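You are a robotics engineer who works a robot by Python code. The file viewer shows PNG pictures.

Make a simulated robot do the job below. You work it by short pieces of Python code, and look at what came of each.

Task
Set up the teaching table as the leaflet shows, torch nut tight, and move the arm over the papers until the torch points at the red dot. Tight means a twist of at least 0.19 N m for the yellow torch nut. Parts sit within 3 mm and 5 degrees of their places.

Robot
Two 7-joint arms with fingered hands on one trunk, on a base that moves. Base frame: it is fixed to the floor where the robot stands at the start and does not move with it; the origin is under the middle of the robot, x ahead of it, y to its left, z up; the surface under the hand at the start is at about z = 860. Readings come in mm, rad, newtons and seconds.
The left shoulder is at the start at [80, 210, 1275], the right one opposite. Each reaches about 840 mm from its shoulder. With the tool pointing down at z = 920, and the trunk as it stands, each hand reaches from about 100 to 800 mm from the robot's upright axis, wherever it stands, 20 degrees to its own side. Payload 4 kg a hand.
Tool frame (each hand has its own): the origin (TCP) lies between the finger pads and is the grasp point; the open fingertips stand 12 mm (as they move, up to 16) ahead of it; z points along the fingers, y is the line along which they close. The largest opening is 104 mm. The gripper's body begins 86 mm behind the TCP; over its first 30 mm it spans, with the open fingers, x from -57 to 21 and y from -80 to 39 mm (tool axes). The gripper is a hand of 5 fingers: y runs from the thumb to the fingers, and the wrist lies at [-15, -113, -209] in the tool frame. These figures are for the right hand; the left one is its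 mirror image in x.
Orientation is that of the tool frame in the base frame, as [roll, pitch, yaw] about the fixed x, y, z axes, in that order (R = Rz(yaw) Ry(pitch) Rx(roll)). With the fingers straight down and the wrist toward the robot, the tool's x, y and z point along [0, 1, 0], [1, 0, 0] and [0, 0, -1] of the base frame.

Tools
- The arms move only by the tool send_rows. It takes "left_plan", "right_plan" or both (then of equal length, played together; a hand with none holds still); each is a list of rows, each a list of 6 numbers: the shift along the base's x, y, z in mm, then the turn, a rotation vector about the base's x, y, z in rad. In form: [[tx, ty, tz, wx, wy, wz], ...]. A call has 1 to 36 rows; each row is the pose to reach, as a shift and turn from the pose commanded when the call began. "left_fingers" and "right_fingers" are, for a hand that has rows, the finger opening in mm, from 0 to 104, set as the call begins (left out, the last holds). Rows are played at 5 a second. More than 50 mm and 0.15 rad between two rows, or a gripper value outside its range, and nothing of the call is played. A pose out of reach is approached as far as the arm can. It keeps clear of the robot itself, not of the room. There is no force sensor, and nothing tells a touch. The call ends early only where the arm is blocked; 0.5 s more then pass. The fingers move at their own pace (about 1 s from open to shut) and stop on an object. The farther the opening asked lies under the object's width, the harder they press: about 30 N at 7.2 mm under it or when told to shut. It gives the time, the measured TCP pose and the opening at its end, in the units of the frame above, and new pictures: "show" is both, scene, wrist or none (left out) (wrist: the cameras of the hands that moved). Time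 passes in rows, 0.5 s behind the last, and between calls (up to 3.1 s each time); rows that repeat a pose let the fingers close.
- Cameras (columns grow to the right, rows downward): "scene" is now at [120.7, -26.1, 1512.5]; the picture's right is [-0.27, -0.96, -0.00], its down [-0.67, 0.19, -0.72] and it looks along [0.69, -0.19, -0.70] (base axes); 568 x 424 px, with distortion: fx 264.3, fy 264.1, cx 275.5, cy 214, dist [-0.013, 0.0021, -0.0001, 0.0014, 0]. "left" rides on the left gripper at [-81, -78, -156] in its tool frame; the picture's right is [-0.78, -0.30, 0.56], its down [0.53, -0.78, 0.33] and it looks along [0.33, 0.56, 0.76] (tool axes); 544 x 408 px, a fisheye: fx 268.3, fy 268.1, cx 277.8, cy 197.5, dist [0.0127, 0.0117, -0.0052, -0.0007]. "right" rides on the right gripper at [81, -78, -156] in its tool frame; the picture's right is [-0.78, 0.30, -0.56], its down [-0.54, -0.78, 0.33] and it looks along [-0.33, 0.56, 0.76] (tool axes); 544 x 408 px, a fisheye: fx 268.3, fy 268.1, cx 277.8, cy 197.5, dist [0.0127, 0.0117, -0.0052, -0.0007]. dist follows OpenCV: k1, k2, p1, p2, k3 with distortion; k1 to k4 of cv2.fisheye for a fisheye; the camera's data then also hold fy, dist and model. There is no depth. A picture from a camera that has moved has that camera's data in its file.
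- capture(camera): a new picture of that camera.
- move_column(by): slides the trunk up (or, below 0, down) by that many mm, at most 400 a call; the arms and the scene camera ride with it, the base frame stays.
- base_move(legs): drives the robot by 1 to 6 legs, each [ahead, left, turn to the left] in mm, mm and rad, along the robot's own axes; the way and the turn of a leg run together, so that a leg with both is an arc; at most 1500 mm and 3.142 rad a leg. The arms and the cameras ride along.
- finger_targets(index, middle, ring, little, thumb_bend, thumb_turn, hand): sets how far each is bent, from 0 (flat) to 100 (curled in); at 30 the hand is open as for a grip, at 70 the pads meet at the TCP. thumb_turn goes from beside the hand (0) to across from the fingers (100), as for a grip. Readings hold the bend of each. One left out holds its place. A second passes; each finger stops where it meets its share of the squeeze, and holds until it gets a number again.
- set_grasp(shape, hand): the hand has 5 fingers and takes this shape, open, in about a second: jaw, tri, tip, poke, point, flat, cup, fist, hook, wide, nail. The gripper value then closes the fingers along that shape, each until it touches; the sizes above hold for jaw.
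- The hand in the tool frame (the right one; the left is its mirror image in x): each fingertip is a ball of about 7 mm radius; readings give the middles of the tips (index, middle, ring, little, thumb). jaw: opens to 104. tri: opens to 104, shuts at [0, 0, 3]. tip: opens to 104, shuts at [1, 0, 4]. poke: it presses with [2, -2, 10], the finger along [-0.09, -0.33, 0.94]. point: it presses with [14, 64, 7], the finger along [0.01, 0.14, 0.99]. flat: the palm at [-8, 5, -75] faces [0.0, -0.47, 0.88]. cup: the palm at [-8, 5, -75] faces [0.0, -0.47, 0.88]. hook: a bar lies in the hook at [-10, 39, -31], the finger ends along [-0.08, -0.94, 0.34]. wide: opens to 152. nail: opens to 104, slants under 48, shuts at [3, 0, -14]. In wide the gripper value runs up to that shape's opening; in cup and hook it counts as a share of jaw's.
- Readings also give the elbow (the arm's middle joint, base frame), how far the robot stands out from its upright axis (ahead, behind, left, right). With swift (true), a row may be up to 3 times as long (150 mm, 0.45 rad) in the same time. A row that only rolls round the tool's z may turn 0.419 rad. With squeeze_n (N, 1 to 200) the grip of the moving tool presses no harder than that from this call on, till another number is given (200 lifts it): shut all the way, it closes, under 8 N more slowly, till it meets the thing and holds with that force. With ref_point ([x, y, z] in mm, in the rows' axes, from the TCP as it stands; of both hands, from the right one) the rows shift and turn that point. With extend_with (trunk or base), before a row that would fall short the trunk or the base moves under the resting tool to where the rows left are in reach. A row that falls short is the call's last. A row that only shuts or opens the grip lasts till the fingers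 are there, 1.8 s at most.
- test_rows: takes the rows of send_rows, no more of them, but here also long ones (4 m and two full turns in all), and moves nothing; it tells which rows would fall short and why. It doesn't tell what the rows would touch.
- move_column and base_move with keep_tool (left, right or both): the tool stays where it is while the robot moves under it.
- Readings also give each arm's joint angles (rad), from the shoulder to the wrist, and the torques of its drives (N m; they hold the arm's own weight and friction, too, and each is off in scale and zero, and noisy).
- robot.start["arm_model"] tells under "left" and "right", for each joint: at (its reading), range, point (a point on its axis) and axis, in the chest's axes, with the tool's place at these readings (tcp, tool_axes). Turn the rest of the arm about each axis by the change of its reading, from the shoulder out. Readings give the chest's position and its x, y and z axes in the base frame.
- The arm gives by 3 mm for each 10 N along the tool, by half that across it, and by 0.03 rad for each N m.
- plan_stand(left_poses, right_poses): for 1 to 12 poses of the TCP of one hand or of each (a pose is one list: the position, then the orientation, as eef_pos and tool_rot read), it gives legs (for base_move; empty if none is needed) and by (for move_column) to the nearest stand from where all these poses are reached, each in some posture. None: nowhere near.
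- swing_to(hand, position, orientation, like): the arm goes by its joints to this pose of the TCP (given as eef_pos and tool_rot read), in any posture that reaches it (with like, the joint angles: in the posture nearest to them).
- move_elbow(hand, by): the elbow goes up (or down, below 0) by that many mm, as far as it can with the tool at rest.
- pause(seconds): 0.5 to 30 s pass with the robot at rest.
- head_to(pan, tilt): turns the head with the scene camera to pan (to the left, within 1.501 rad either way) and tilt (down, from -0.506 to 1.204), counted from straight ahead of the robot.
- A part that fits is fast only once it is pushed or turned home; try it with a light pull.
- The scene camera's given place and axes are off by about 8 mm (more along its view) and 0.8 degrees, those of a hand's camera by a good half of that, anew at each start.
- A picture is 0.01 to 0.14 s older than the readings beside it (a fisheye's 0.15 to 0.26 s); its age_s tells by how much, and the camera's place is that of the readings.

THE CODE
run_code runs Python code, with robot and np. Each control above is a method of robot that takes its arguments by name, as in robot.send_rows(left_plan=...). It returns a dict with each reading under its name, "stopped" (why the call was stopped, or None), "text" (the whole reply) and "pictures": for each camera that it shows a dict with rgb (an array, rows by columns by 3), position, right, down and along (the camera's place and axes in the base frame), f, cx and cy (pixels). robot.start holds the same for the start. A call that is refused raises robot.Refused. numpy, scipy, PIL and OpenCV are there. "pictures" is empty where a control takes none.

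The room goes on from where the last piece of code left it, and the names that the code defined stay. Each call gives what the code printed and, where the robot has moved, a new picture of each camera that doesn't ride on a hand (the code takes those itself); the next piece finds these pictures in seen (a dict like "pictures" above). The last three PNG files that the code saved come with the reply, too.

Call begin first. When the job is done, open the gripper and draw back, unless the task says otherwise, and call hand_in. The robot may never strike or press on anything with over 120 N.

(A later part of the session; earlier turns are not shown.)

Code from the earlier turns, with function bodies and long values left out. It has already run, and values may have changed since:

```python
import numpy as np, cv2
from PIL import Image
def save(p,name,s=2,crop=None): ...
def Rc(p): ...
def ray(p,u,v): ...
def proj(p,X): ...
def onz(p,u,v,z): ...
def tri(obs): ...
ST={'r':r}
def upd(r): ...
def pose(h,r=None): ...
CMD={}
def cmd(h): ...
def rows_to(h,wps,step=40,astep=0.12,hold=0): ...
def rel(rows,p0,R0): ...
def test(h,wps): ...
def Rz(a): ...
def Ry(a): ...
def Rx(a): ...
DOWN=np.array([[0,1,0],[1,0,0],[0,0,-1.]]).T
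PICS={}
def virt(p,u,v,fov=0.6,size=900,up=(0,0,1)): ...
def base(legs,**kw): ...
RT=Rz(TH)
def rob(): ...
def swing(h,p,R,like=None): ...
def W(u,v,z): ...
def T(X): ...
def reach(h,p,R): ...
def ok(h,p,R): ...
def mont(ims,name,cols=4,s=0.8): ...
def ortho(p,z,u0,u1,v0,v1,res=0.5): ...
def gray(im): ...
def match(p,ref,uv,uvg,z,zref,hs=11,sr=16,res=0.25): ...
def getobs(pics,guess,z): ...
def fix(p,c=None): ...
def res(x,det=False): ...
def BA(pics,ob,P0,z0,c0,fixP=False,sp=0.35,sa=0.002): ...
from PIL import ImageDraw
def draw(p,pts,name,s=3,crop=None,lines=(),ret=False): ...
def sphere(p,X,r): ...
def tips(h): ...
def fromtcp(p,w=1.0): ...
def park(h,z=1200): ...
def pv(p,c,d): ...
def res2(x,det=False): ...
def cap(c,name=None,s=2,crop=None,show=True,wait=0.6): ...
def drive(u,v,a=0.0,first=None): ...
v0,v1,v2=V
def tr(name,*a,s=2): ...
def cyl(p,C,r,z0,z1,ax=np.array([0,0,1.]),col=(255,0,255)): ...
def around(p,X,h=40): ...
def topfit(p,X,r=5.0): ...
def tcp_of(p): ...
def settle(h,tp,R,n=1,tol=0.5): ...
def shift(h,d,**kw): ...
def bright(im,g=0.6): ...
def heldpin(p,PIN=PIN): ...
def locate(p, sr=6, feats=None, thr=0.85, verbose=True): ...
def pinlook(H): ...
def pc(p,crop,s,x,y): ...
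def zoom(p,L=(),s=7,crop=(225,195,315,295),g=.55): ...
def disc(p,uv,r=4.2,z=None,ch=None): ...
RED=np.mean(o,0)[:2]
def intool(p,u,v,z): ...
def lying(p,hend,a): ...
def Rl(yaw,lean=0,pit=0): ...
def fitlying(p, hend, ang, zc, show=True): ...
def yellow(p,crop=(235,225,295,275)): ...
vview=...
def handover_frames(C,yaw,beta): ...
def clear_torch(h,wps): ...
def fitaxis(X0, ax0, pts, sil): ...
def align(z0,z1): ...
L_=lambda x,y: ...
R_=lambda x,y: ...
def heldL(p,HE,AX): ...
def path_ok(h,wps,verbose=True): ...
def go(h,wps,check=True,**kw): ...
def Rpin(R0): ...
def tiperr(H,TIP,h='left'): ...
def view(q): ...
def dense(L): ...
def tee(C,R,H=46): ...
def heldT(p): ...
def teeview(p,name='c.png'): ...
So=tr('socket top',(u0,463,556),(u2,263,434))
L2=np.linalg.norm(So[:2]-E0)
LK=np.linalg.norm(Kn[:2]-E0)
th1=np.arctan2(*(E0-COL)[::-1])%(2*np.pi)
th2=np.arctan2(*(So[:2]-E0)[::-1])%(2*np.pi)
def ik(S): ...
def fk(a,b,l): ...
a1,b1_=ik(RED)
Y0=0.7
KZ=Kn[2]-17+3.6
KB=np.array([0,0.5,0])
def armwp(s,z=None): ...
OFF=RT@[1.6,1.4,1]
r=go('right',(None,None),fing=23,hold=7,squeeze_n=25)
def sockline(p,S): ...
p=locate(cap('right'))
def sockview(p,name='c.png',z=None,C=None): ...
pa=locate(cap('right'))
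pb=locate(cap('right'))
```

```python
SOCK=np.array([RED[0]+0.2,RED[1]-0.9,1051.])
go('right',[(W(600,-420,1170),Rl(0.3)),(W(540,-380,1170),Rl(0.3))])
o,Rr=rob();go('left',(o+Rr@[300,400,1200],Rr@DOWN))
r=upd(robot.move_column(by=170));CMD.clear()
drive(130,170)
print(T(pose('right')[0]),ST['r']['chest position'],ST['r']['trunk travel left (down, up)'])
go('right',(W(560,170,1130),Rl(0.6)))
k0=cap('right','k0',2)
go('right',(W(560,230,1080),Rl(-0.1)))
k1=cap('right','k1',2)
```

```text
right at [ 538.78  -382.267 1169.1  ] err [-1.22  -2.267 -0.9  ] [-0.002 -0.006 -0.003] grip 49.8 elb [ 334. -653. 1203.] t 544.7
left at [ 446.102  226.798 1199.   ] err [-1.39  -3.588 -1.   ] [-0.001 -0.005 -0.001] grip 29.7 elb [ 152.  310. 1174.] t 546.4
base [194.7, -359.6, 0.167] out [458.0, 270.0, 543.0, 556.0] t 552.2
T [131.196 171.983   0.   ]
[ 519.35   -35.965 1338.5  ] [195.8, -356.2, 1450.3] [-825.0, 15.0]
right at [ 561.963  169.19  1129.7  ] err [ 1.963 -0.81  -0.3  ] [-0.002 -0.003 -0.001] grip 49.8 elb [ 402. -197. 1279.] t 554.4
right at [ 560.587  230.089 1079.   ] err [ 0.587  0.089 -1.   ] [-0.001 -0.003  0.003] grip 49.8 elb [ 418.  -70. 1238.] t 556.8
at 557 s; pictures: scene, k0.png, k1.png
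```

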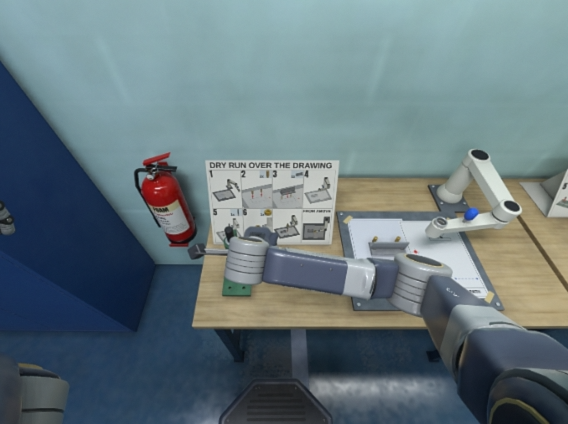

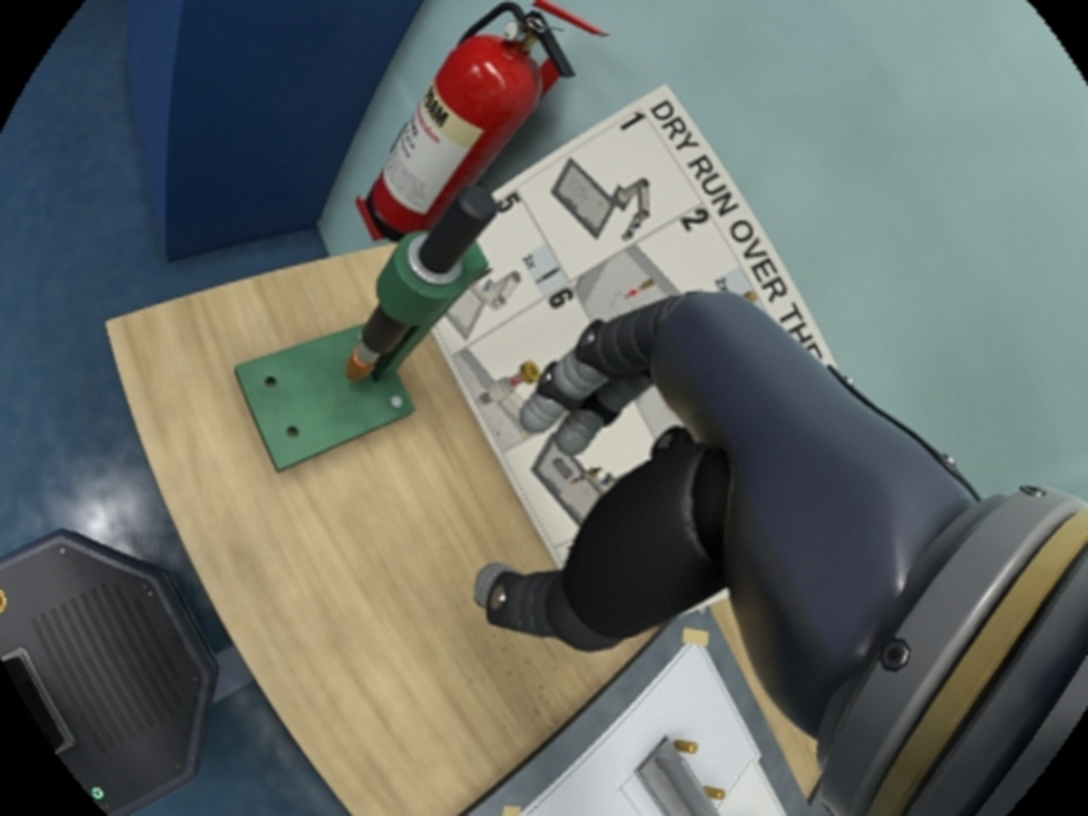

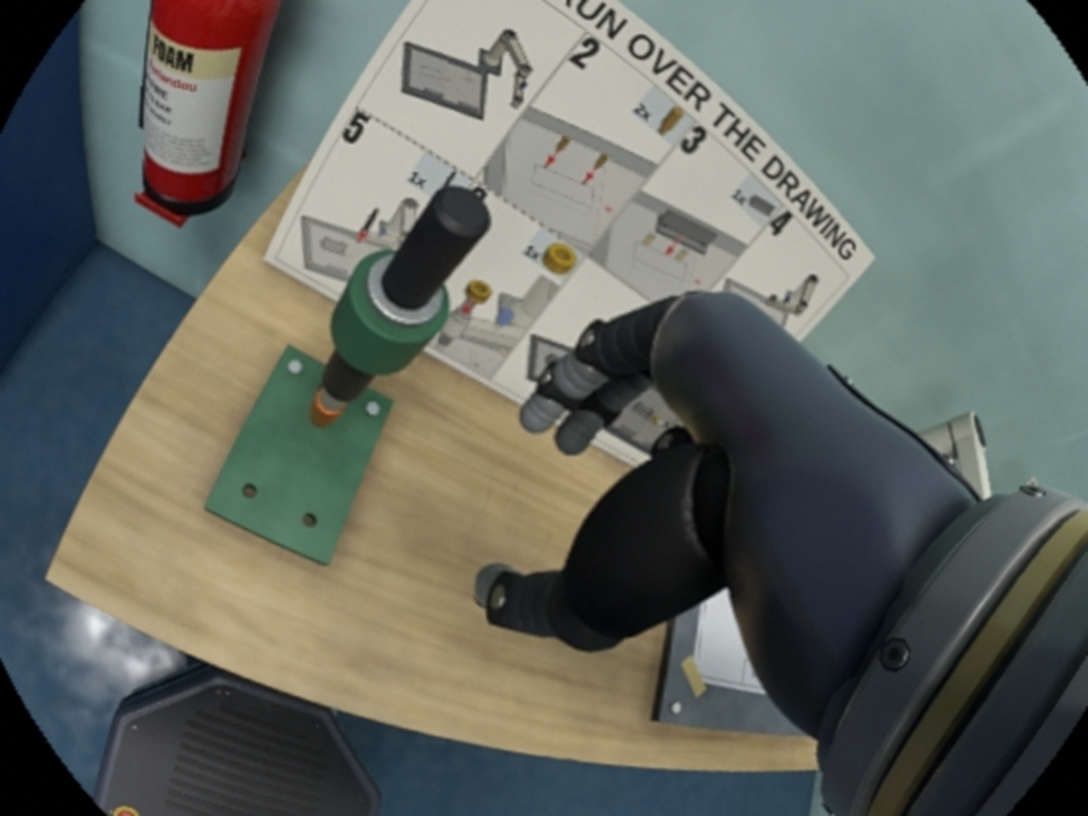

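```python
TT_=tr('top',(k0,478,203),(k1,463,212),(v2,865,150))
TQ=np.array([625.4,297.0])
def torch(p,top,ax=np.array([0,0,-1.])):
    return cyl(p,top,10,0,52,ax)+cyl(p,top,16,52,57,ax,(0,255,255))+cyl(p,top,12.5,57,160,ax)+cyl(p,top,8,160,188,ax,(0,255,255))+cyl(p,top,9.5,188,205,ax)+cyl(p,top,1,205,230,ax,(0,255,0))
top=W(*TT_)
mont([vview(q,W(*TQ,995),135,900,torch(q,top)) for q in (PICS['z0'],k1)],'m.png',2,1)
mont([vview(q,W(*TQ,1070),50,700,torch(q,top)) for q in (v2,k0,k1)],'m2.png',3,0.9)
```

```text
top [ 625.954  297.762 1110.605] 0.3
at 557 s; pictures: m.png, m2.png
```

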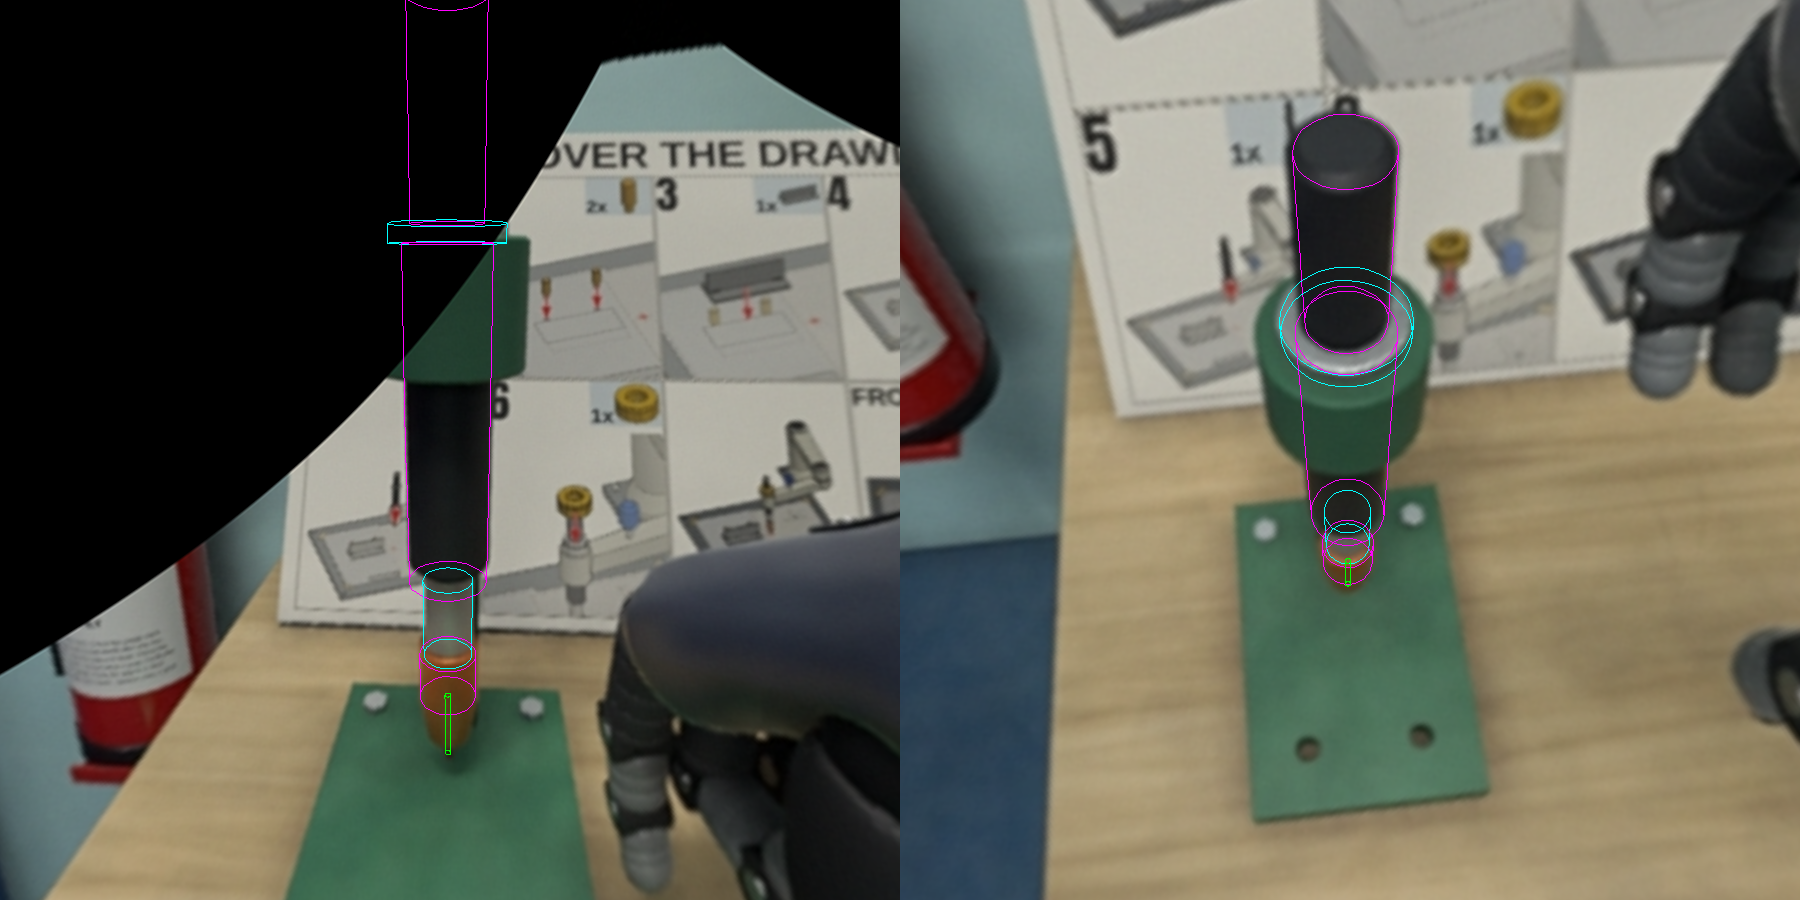

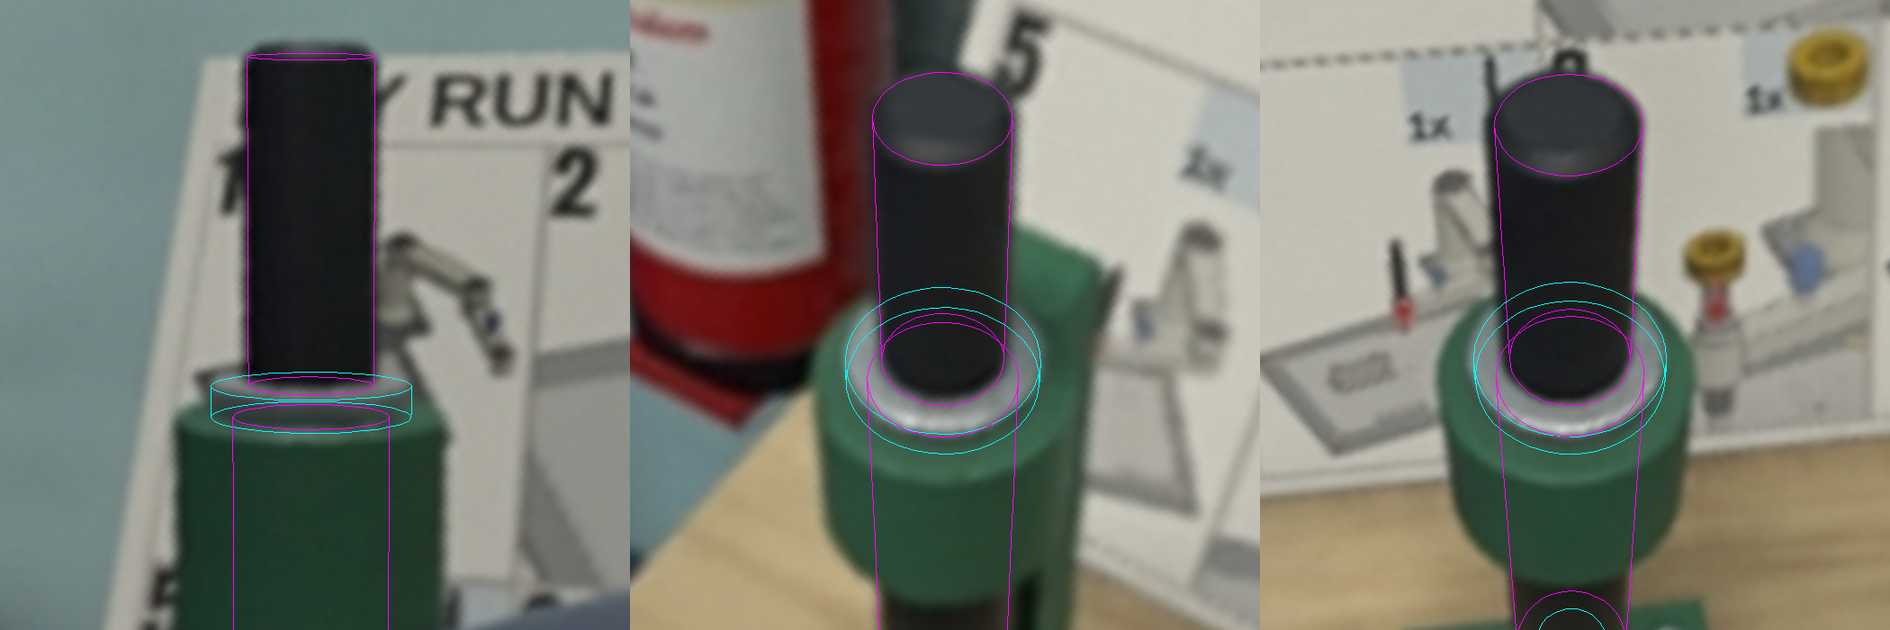

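```python
top=W(625.8,297.5,1111.5);RK=Rl(0.3)
gp=top-[0,0,28-3.6]-RK@[0,0.8,0]
go('right',[(W(570,240,1140),Rl(0.1)),(gp+[0,0,48],RK)],fing=42,step=25)
p=cap('right');t,R=tcp_of(p);e=(t-cmd('right')[0])*[1,1,0];print(e@RT)
go('right',(gp-e*.7,RK),step=8)
pa=settle('right',gp,RK,n=0)
r=go('right',(None,None),fing=13,hold=7,squeeze_n=30);print(r['right_fingertips'])
pb=cap('right');t,R=tcp_of(pb);TOPT=(top-t)@R;print(TOPT)
def heldK(p): t,R=tcp_of(p);return torch(p,t+R@TOPT,R[:,2])
shift('right',[0,0,12],step=4)
pc_=cap('right',wait=2);print(ST['r']['right_fingertips'])
mont([zoom(q,heldK(q),4.5,(170,185,320,315),.6) for q in (pa,pb,pc_)],'m.png',3,0.95)
```

```text
right at [ 626.179  297.619 1136.2  ] err [1.144 0.355 1.1  ] [ 0.002 -0.001 -0.003] grip 42.2 elb [ 466.  -44. 1289.] t 559.3
[2.041 0.301 0.   ]
right at [ 624.91   296.719 1084.9  ] err [ 1.303 -0.334 -2.2  ] [ 0.003 -0.003 -0.005] grip 42.2 elb [ 452.  -50. 1272.] t 561.8
settled err [-0.358  1.003  1.478] [-0.003  0.002  0.004] cmd off [-1.429 -0.21   0.   ]
right at [ 625.372  297.046 1085.1  ] err [ 1.765 -0.007 -2.   ] [ 0.003 -0.003 -0.005] grip 13.6 elb [ 453.  -44. 1269.] t 565.2
[[9.5, 14.1, 4.5], [-8.7, 13.0, 3.6], [-24.5, -7.2, -60.5], [-36.4, -8.4, -66.0], [-0.7, -18.3, 2.6]]
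[  1.266   0.475 -25.454]
right at [ 624.843  296.325 1099.3  ] err [ 1.236 -0.728  0.2  ] [ 0.002 -0.001 -0.003] grip 13.4 elb [ 455.  -44. 1274.] t 566.9
[[8.7, 13.7, 4.3], [-9.3, 12.4, 3.6], [-25.5, -5.1, -59.1], [-37.6, -6.5, -65.7], [-0.6, -19.5, 3.1]]
at 569 s; pictures: scene, m.png
```

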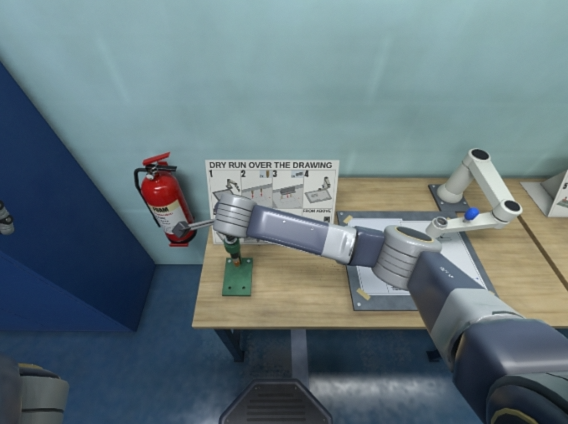

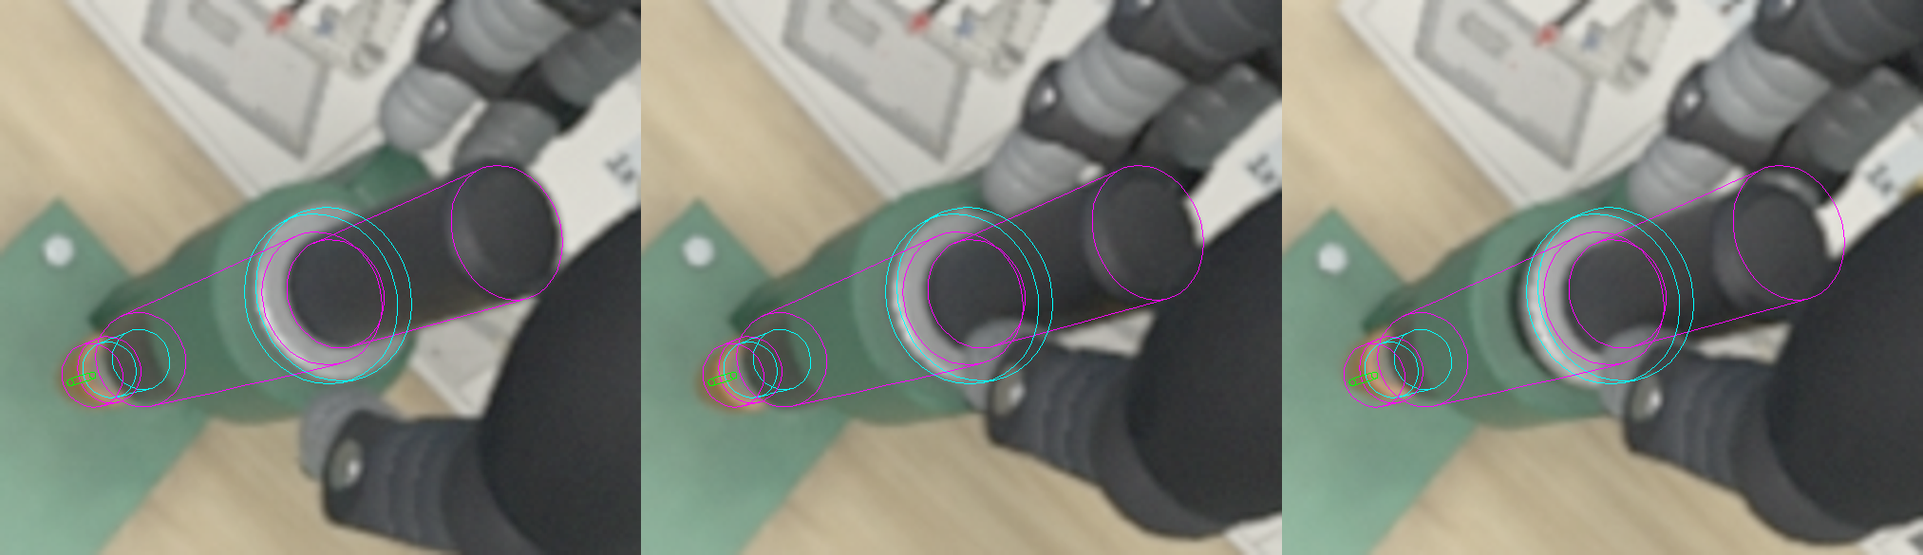

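```python
def patchshift(p,q,crop):
    a=gray(p['rgb'][crop[1]:crop[3],crop[0]:crop[2]]);b=gray(q['rgb'][crop[1]-8:crop[3]+8,crop[0]-8:crop[2]+8])
    c=cv2.matchTemplate(cv2.resize(b,None,fx=4,fy=4,interpolation=cv2.INTER_CUBIC),cv2.resize(a,None,fx=4,fy=4,interpolation=cv2.INTER_CUBIC),cv2.TM_CCOEFF_NORMED)
    i,j=np.unravel_index(c.argmax(),c.shape);return np.array([j/4-8,i/4-8]),round(float(c.max()),2)
FL=(226,238,244,268)
shift('right',[0,0,40],step=6)
q=cap('right',wait=3);s,sc=patchshift(pc_,q,FL);print(s,sc);ps=[q]
if np.abs(s).max()<2:
    shift('right',[0,0,142],step=9)
    q=cap('right',wait=1);print(patchshift(pc_,q,FL));ps.append(q)
mont([zoom(q,heldK(q),5,(170,185,320,315),.6) for q in ps],'m.png',2,1)
```

```text
right at [ 625.129  298.001 1137.6  ] err [ 1.522  0.948 -1.5  ] [ 0.002 -0.001 -0.005] grip 12.3 elb [ 465.  -41. 1288.] t 570.8
[-1.25  0.25] 0.98
right at [ 625.929  296.748 1279.7  ] err [ 2.323 -0.305 -1.4  ] [ 0.002 -0.001 -0.005] grip 12.4 elb [ 496.  -20. 1358.] t 577.6
(array([-1.5 ,  2.25]), 0.76)
at 579 s; pictures: scene, m.png
```

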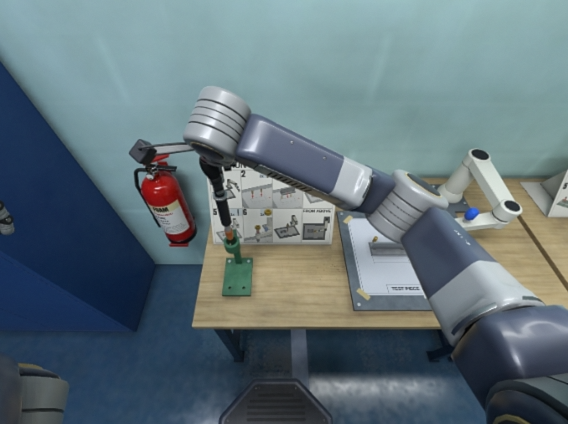

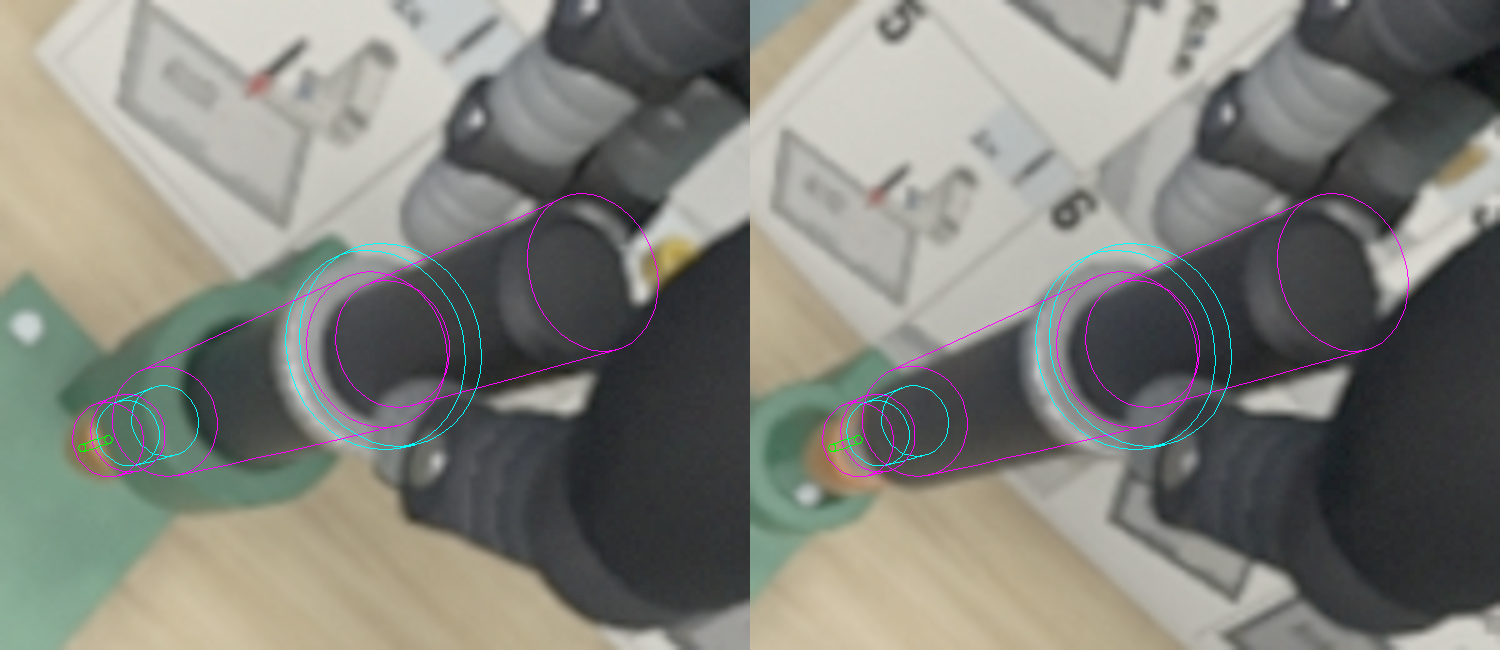

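```python
q0=q
shift('right',[-10,-10,15],step=8,quiet=True)
drive(140,-90)
t,R=pose('right')
go('right',[(W(SOCK[0],SOCK[1],1288),Rl(0.2))],step=22)
p=locate(cap('right',wait=0.8));print(patchshift(q0,p,(262,222,296,258)),ST['r']['right_fingertips'])
save(p,'w.png',2)
draw(p,[],'c.png',8,(160,200,310,310),heldK(p)+cyl(p,W(*SOCK),14.3,0,0,col=(0,255,0)))
```

```text
base [247.0, -610.6, 0.164] out [539.0, 270.0, 541.0, 280.0] t 582.2
T [140.534 -84.237   0.   ]
right at [ 690.076 -310.086 1285.6  ] err [-0.89  3.14 -2.4 ] [0.001 0.003 0.007] grip 13.8 elb [ 396. -498. 1311.] t 586.0
locate ['b1', 'b2'] d [ 0.526 -0.79   0.016] [-0. -0.  0.] res 0.03
(array([-3. ,  0.5]), 0.83) [[9.4, 13.0, 5.0], [-8.8, 12.4, 4.0], [-24.8, -5.9, -60.1], [-36.4, -7.4, -66.3], [0.9, -18.8, 2.5]]
at 587 s; pictures: scene, w.png, c.png
```

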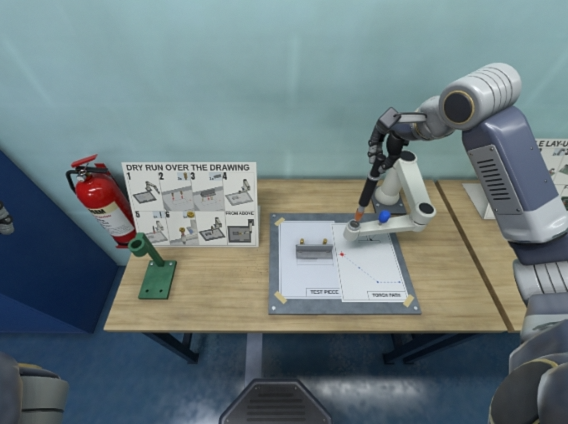

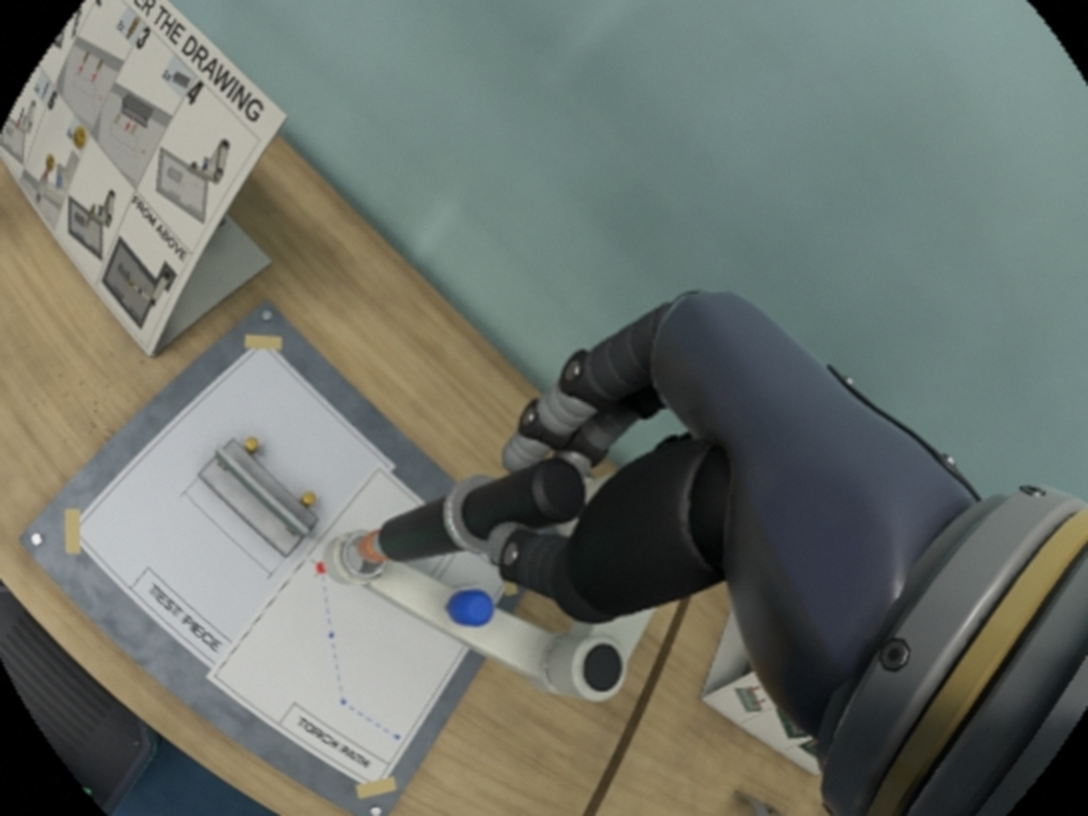

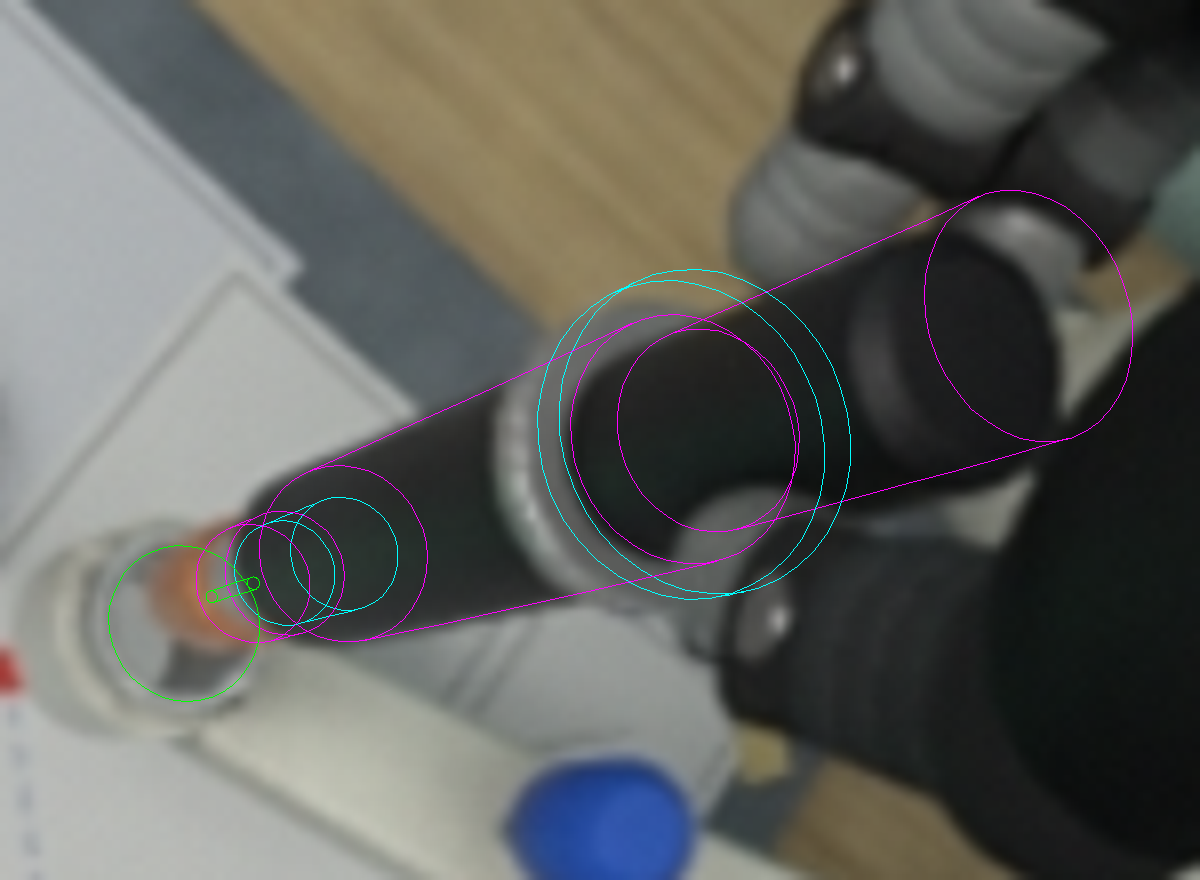

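```python
t,R=tcp_of(p)
noz=intool(p,160+208/8-.5,200+588/8-.5,200);tp_=intool(p,160+955/8-.5,200+355/8-.5,-15.5);print(noz,tp_)
axT=(noz-tp_)/np.linalg.norm(noz-tp_);print('tilt',(R@axT)@RT)
c,Rq=cmd('right')
def at(s):  # shift that puts the torch's point s (from the top) on the socket's axis
    X=t+R@(tp_+axT*s);return (W(*SOCK)-X)*[1,1,0]
z0=c[2]
wp=[(c+at(220)+[0,0,-4],Rq),(c+at(205)+[0,0,-45],Rq),(c+at(158)+[0,0,-85],Rq),(c+at(120)+[0,0,-125],Rq)]
print([((w[0]-c)@RT).round(1) for w in wp])
go('right',wp,step=10,check=False)
p2=locate(cap('right',wait=0))
c2=cmd('right')[0]
draw(p2,[],'c.png',7,(160,200,310,310),cyl(p2,W(*SOCK),14.3,0,0,col=(0,255,0)));print(patchshift(p,p2,(262,222,296,258)))
```

```text
[  3.411   0.552 200.   ] [  1.184  -0.756 -15.5  ]
tilt [ 0.002  0.012 -1.   ]
[array([ 0.6, -6.1, -4. ]), array([  0.6,  -5.9, -45. ]), array([  0.7,  -5.4, -85. ]), array([   0.7,   -4.9, -125. ])]
right at [ 690.738 -317.503 1169.8  ] err [-0.964  0.659  6.8  ] [-0.003 -0.008 -0.005] grip 16.1 elb [ 342. -479. 1245.] t 590.5
locate ['red', 'b1', 'b2'] d [ 0.516 -0.038  0.089] [-0. -0.  0.] res 0.08
(array([-8., -4.]), 0.56)
at 591 s; pictures: scene, c.png
```

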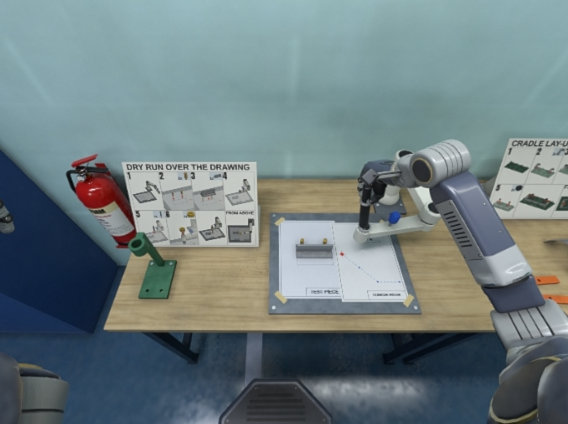

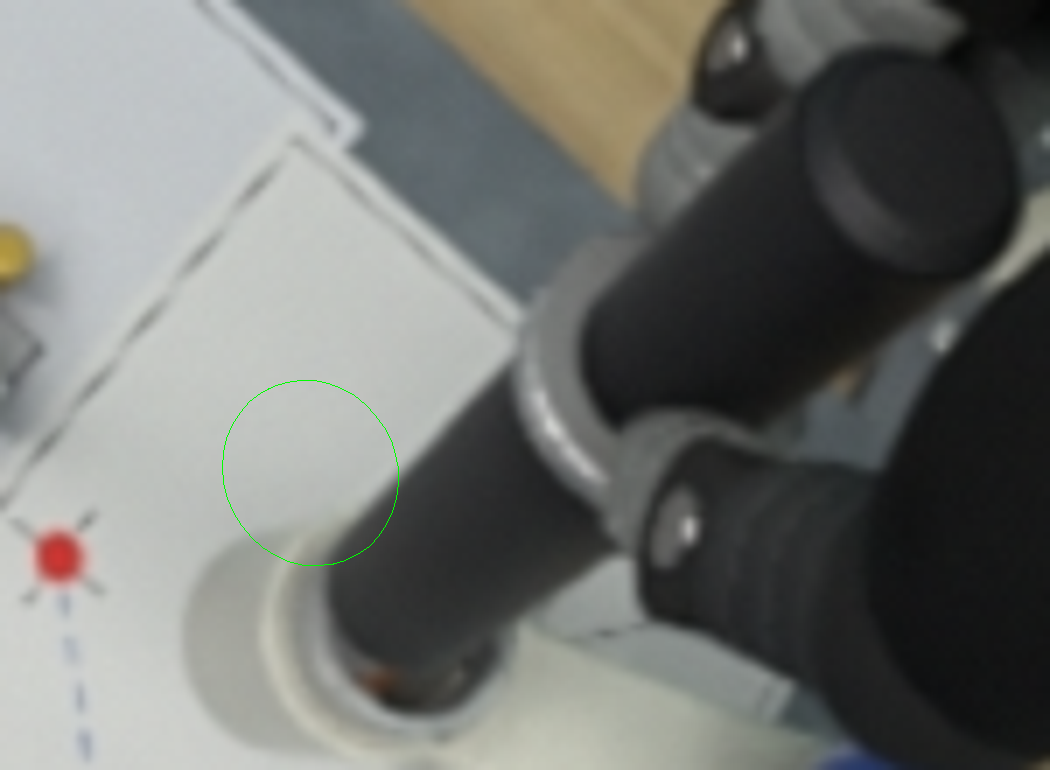

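```python
S2=onz(p2,160+408/7-.5,200+632/7-.5,1051);print('socket',T(S2),T(S2)-SOCK)
t,R=tcp_of(p2)
print('top',intool(p2,160+915/7-.5,200+155/7-.5,-43),'tcp',T(t))
shift('right',[0,0,9],step=5,quiet=True)
d=(S2-(t+R@[1,-1,3]))@RT
shift('right',[d[0]*.85,d[1]*.85,3],step=4)
p3=locate(cap('right',wait=0.5));save(p3,'w.png',2)
draw(p3,[],'c.png',7,(160,180,330,310),cyl(p3,S2,14.3,0,0,col=(0,255,0)))
```

```text
socket [ 680.368 -339.695 1051.   ] [-10.597 -26.469   0.   ]
top [ 13.699   0.14  -43.   ] tcp [ 691.879 -317.245 1170.053]
right at [ 683.808 -336.711 1173.5  ] err [ 0.913  1.196 -1.5  ] [ 0.    -0.002 -0.003] grip 12.8 elb [ 333. -486. 1242.] t 593.3
locate ['red', 'b1', 'b2'] d [-0.304 -0.137  0.056] [-0.  0.  0.] res 0.09
at 594 s; pictures: scene, w.png, c.png
```

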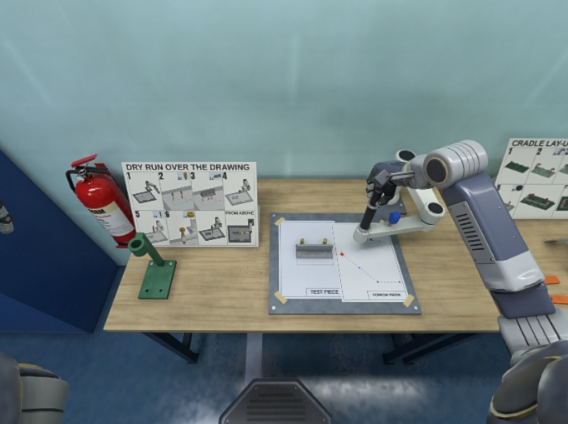

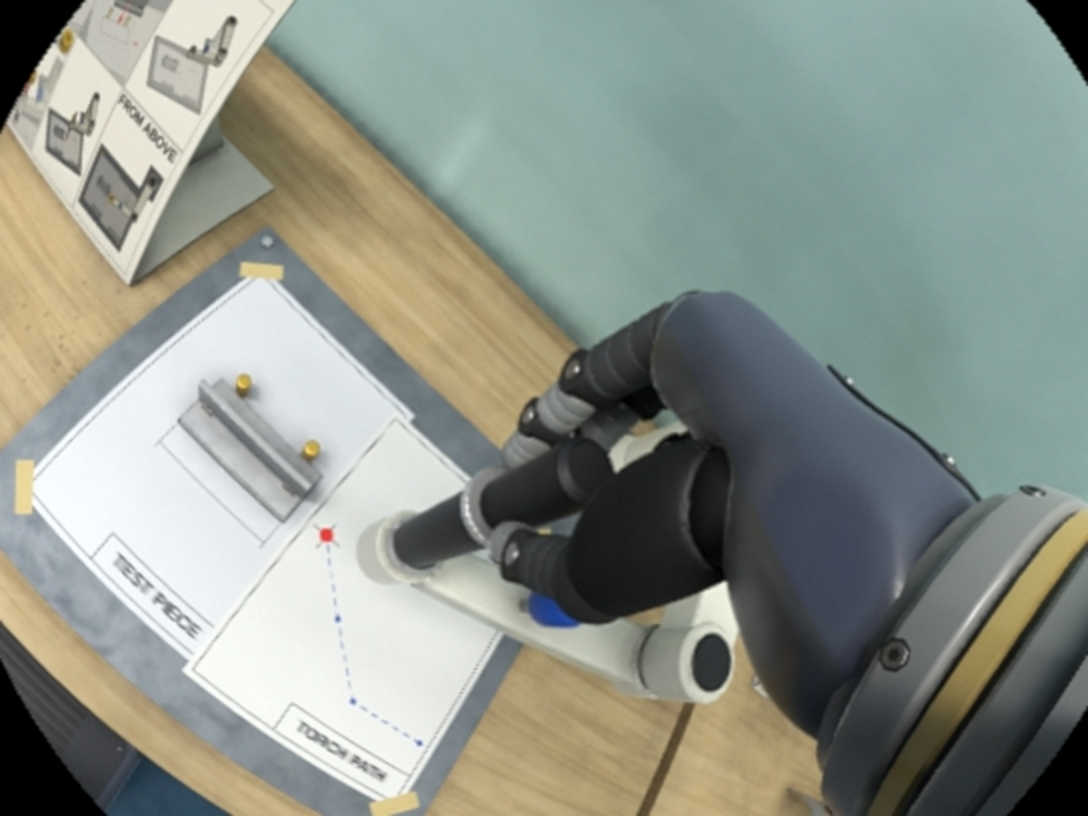

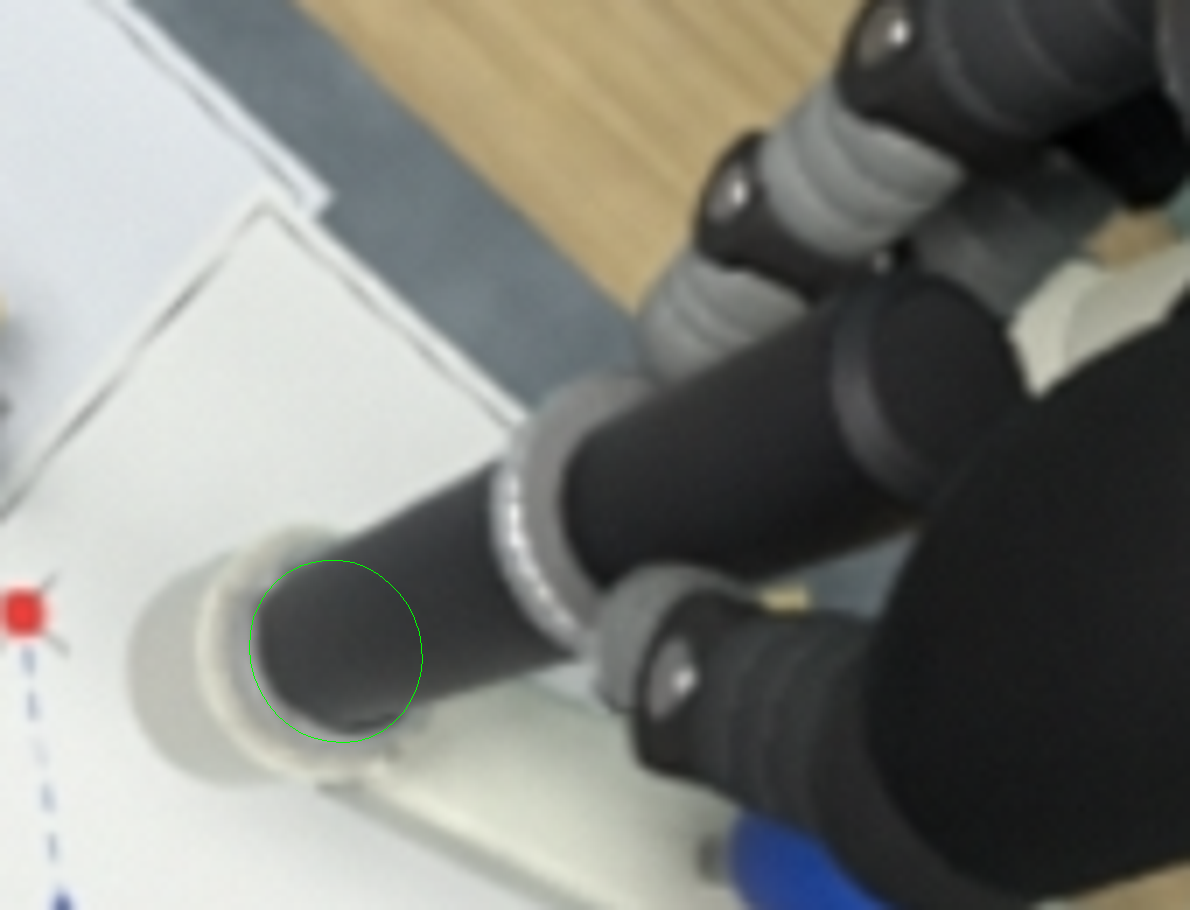

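```python
t,R=tcp_of(p3)
S2=onz(p3,160+336/7-.5,180+651/7-.5,1051)
d=(S2-(t+R@[0.5,-1.3,3]))@RT;print(d)
shift('right',[d[0],d[1],0],step=2,quiet=True)
ps=[locate(cap('right'),verbose=False)]
FL=(232,236,246,268)
for i in range(4):
    shift('right',[0,0,-4],step=2,quiet=True)
    q=locate(cap('right'),verbose=False);s,sc=patchshift(ps[0],q,FL);ps.append(q);print(s,sc,T(tcp_of(q)[0]))
    if s[0]>1.6: break
mont([draw(q,[],'',4,(160,190,320,310),cyl(q,S2,14.3,0,0,col=(0,255,0)),ret=True) for q in ps],'m.png',3,1)
```

```text
[  -1.534   -3.516 -120.406]
[-8.   6.5] 0.53 [ 681.392 -339.737 1172.315]
[-8.   5.5] 0.55 [ 680.76  -340.04  1167.557]
[-8.    5.75] 0.55 [ 682.001 -339.457 1164.793]
[-8.  6.] 0.54 [ 681.495 -339.968 1159.937]
at 601 s; pictures: scene, m.png
```

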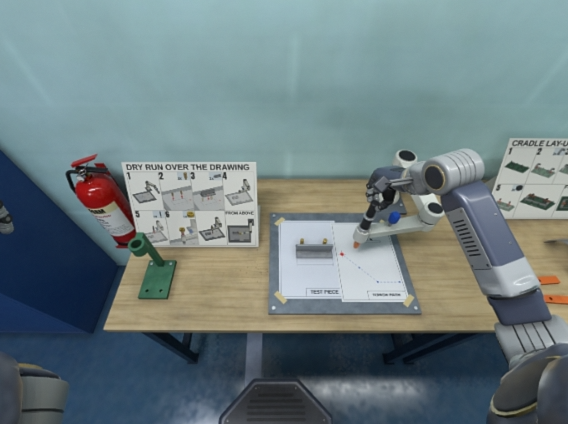

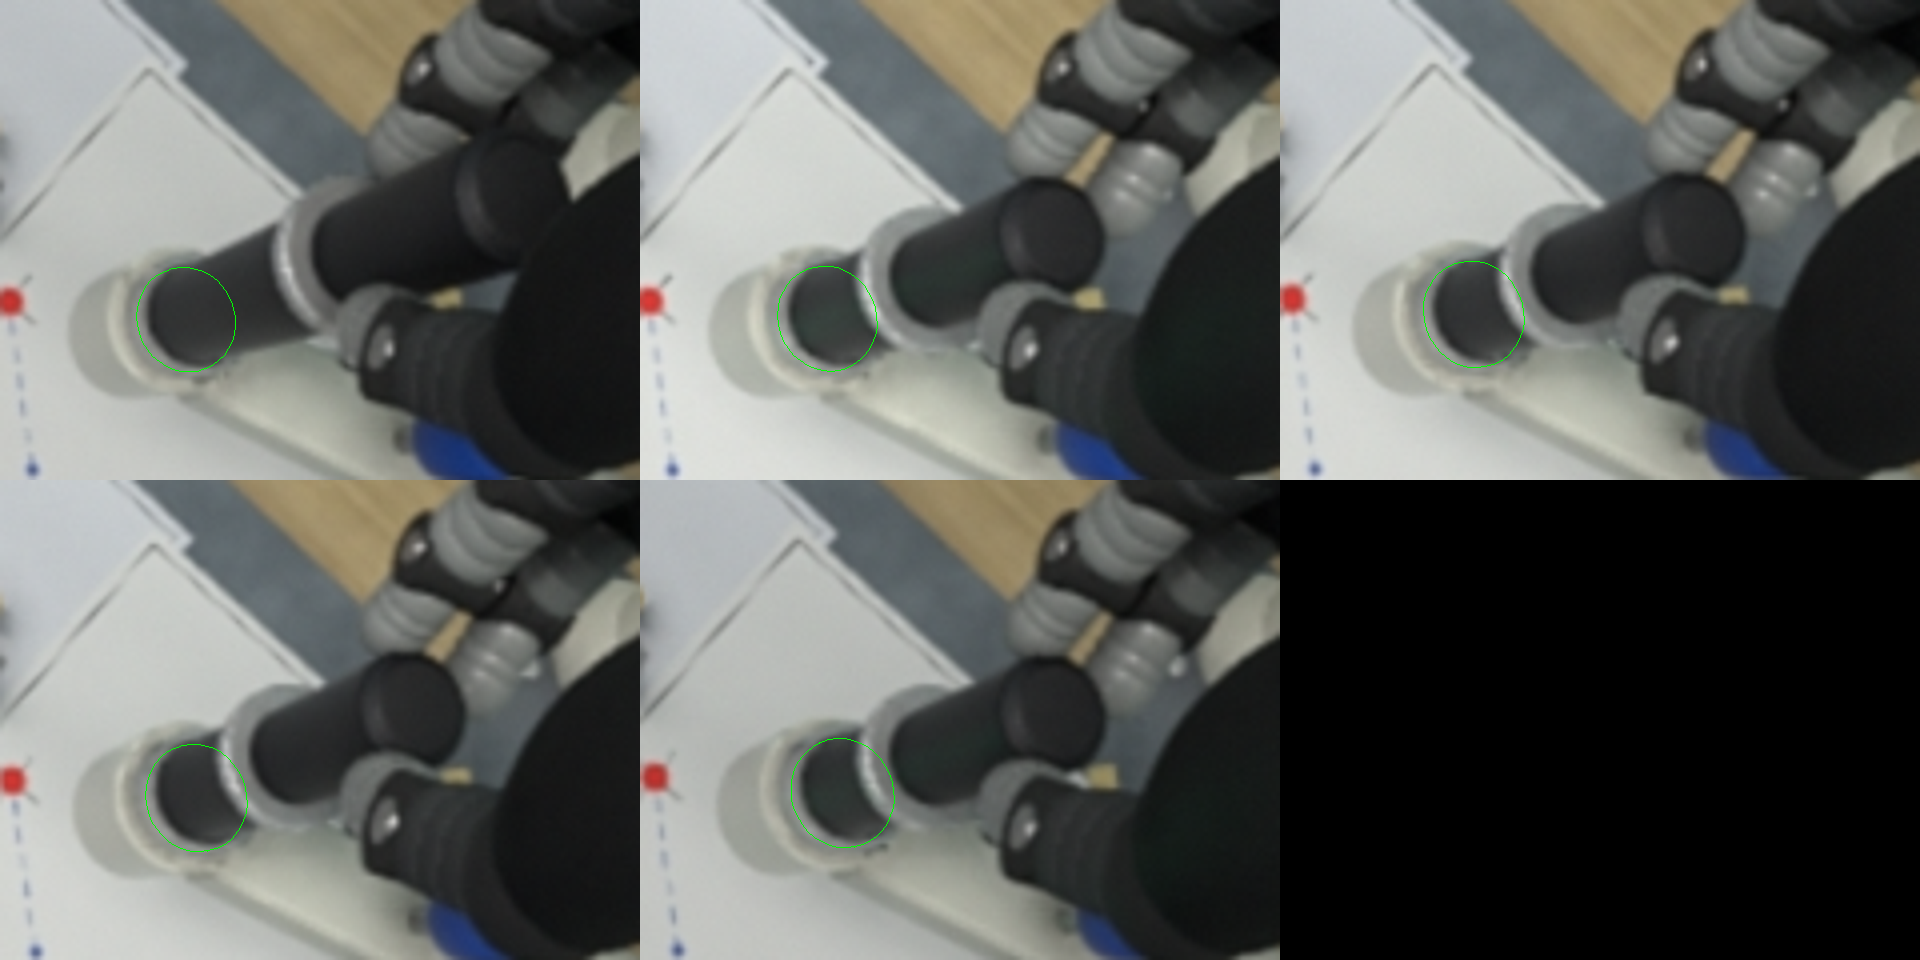

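```python
ps=[]
for dz in (30,15,7):
    shift('right',[0,0,-dz],step=6,quiet=True)
    q=locate(cap('right',wait=0.5),verbose=False);ps.append(q);print(T(tcp_of(q)[0]),ST['r']['right_grip_width'])
mont([draw(q,[],'',4,(160,190,320,310),cyl(q,S2,16,5,5,col=(0,255,0)),ret=True) for q in ps],'m.png',3,1)
```

```text
[ 681.154 -340.563 1129.467] 13.4
[ 681.605 -339.903 1113.617] 13.1
[ 681.992 -340.439 1109.791] 13.5
at 606 s; pictures: scene, m.png
```

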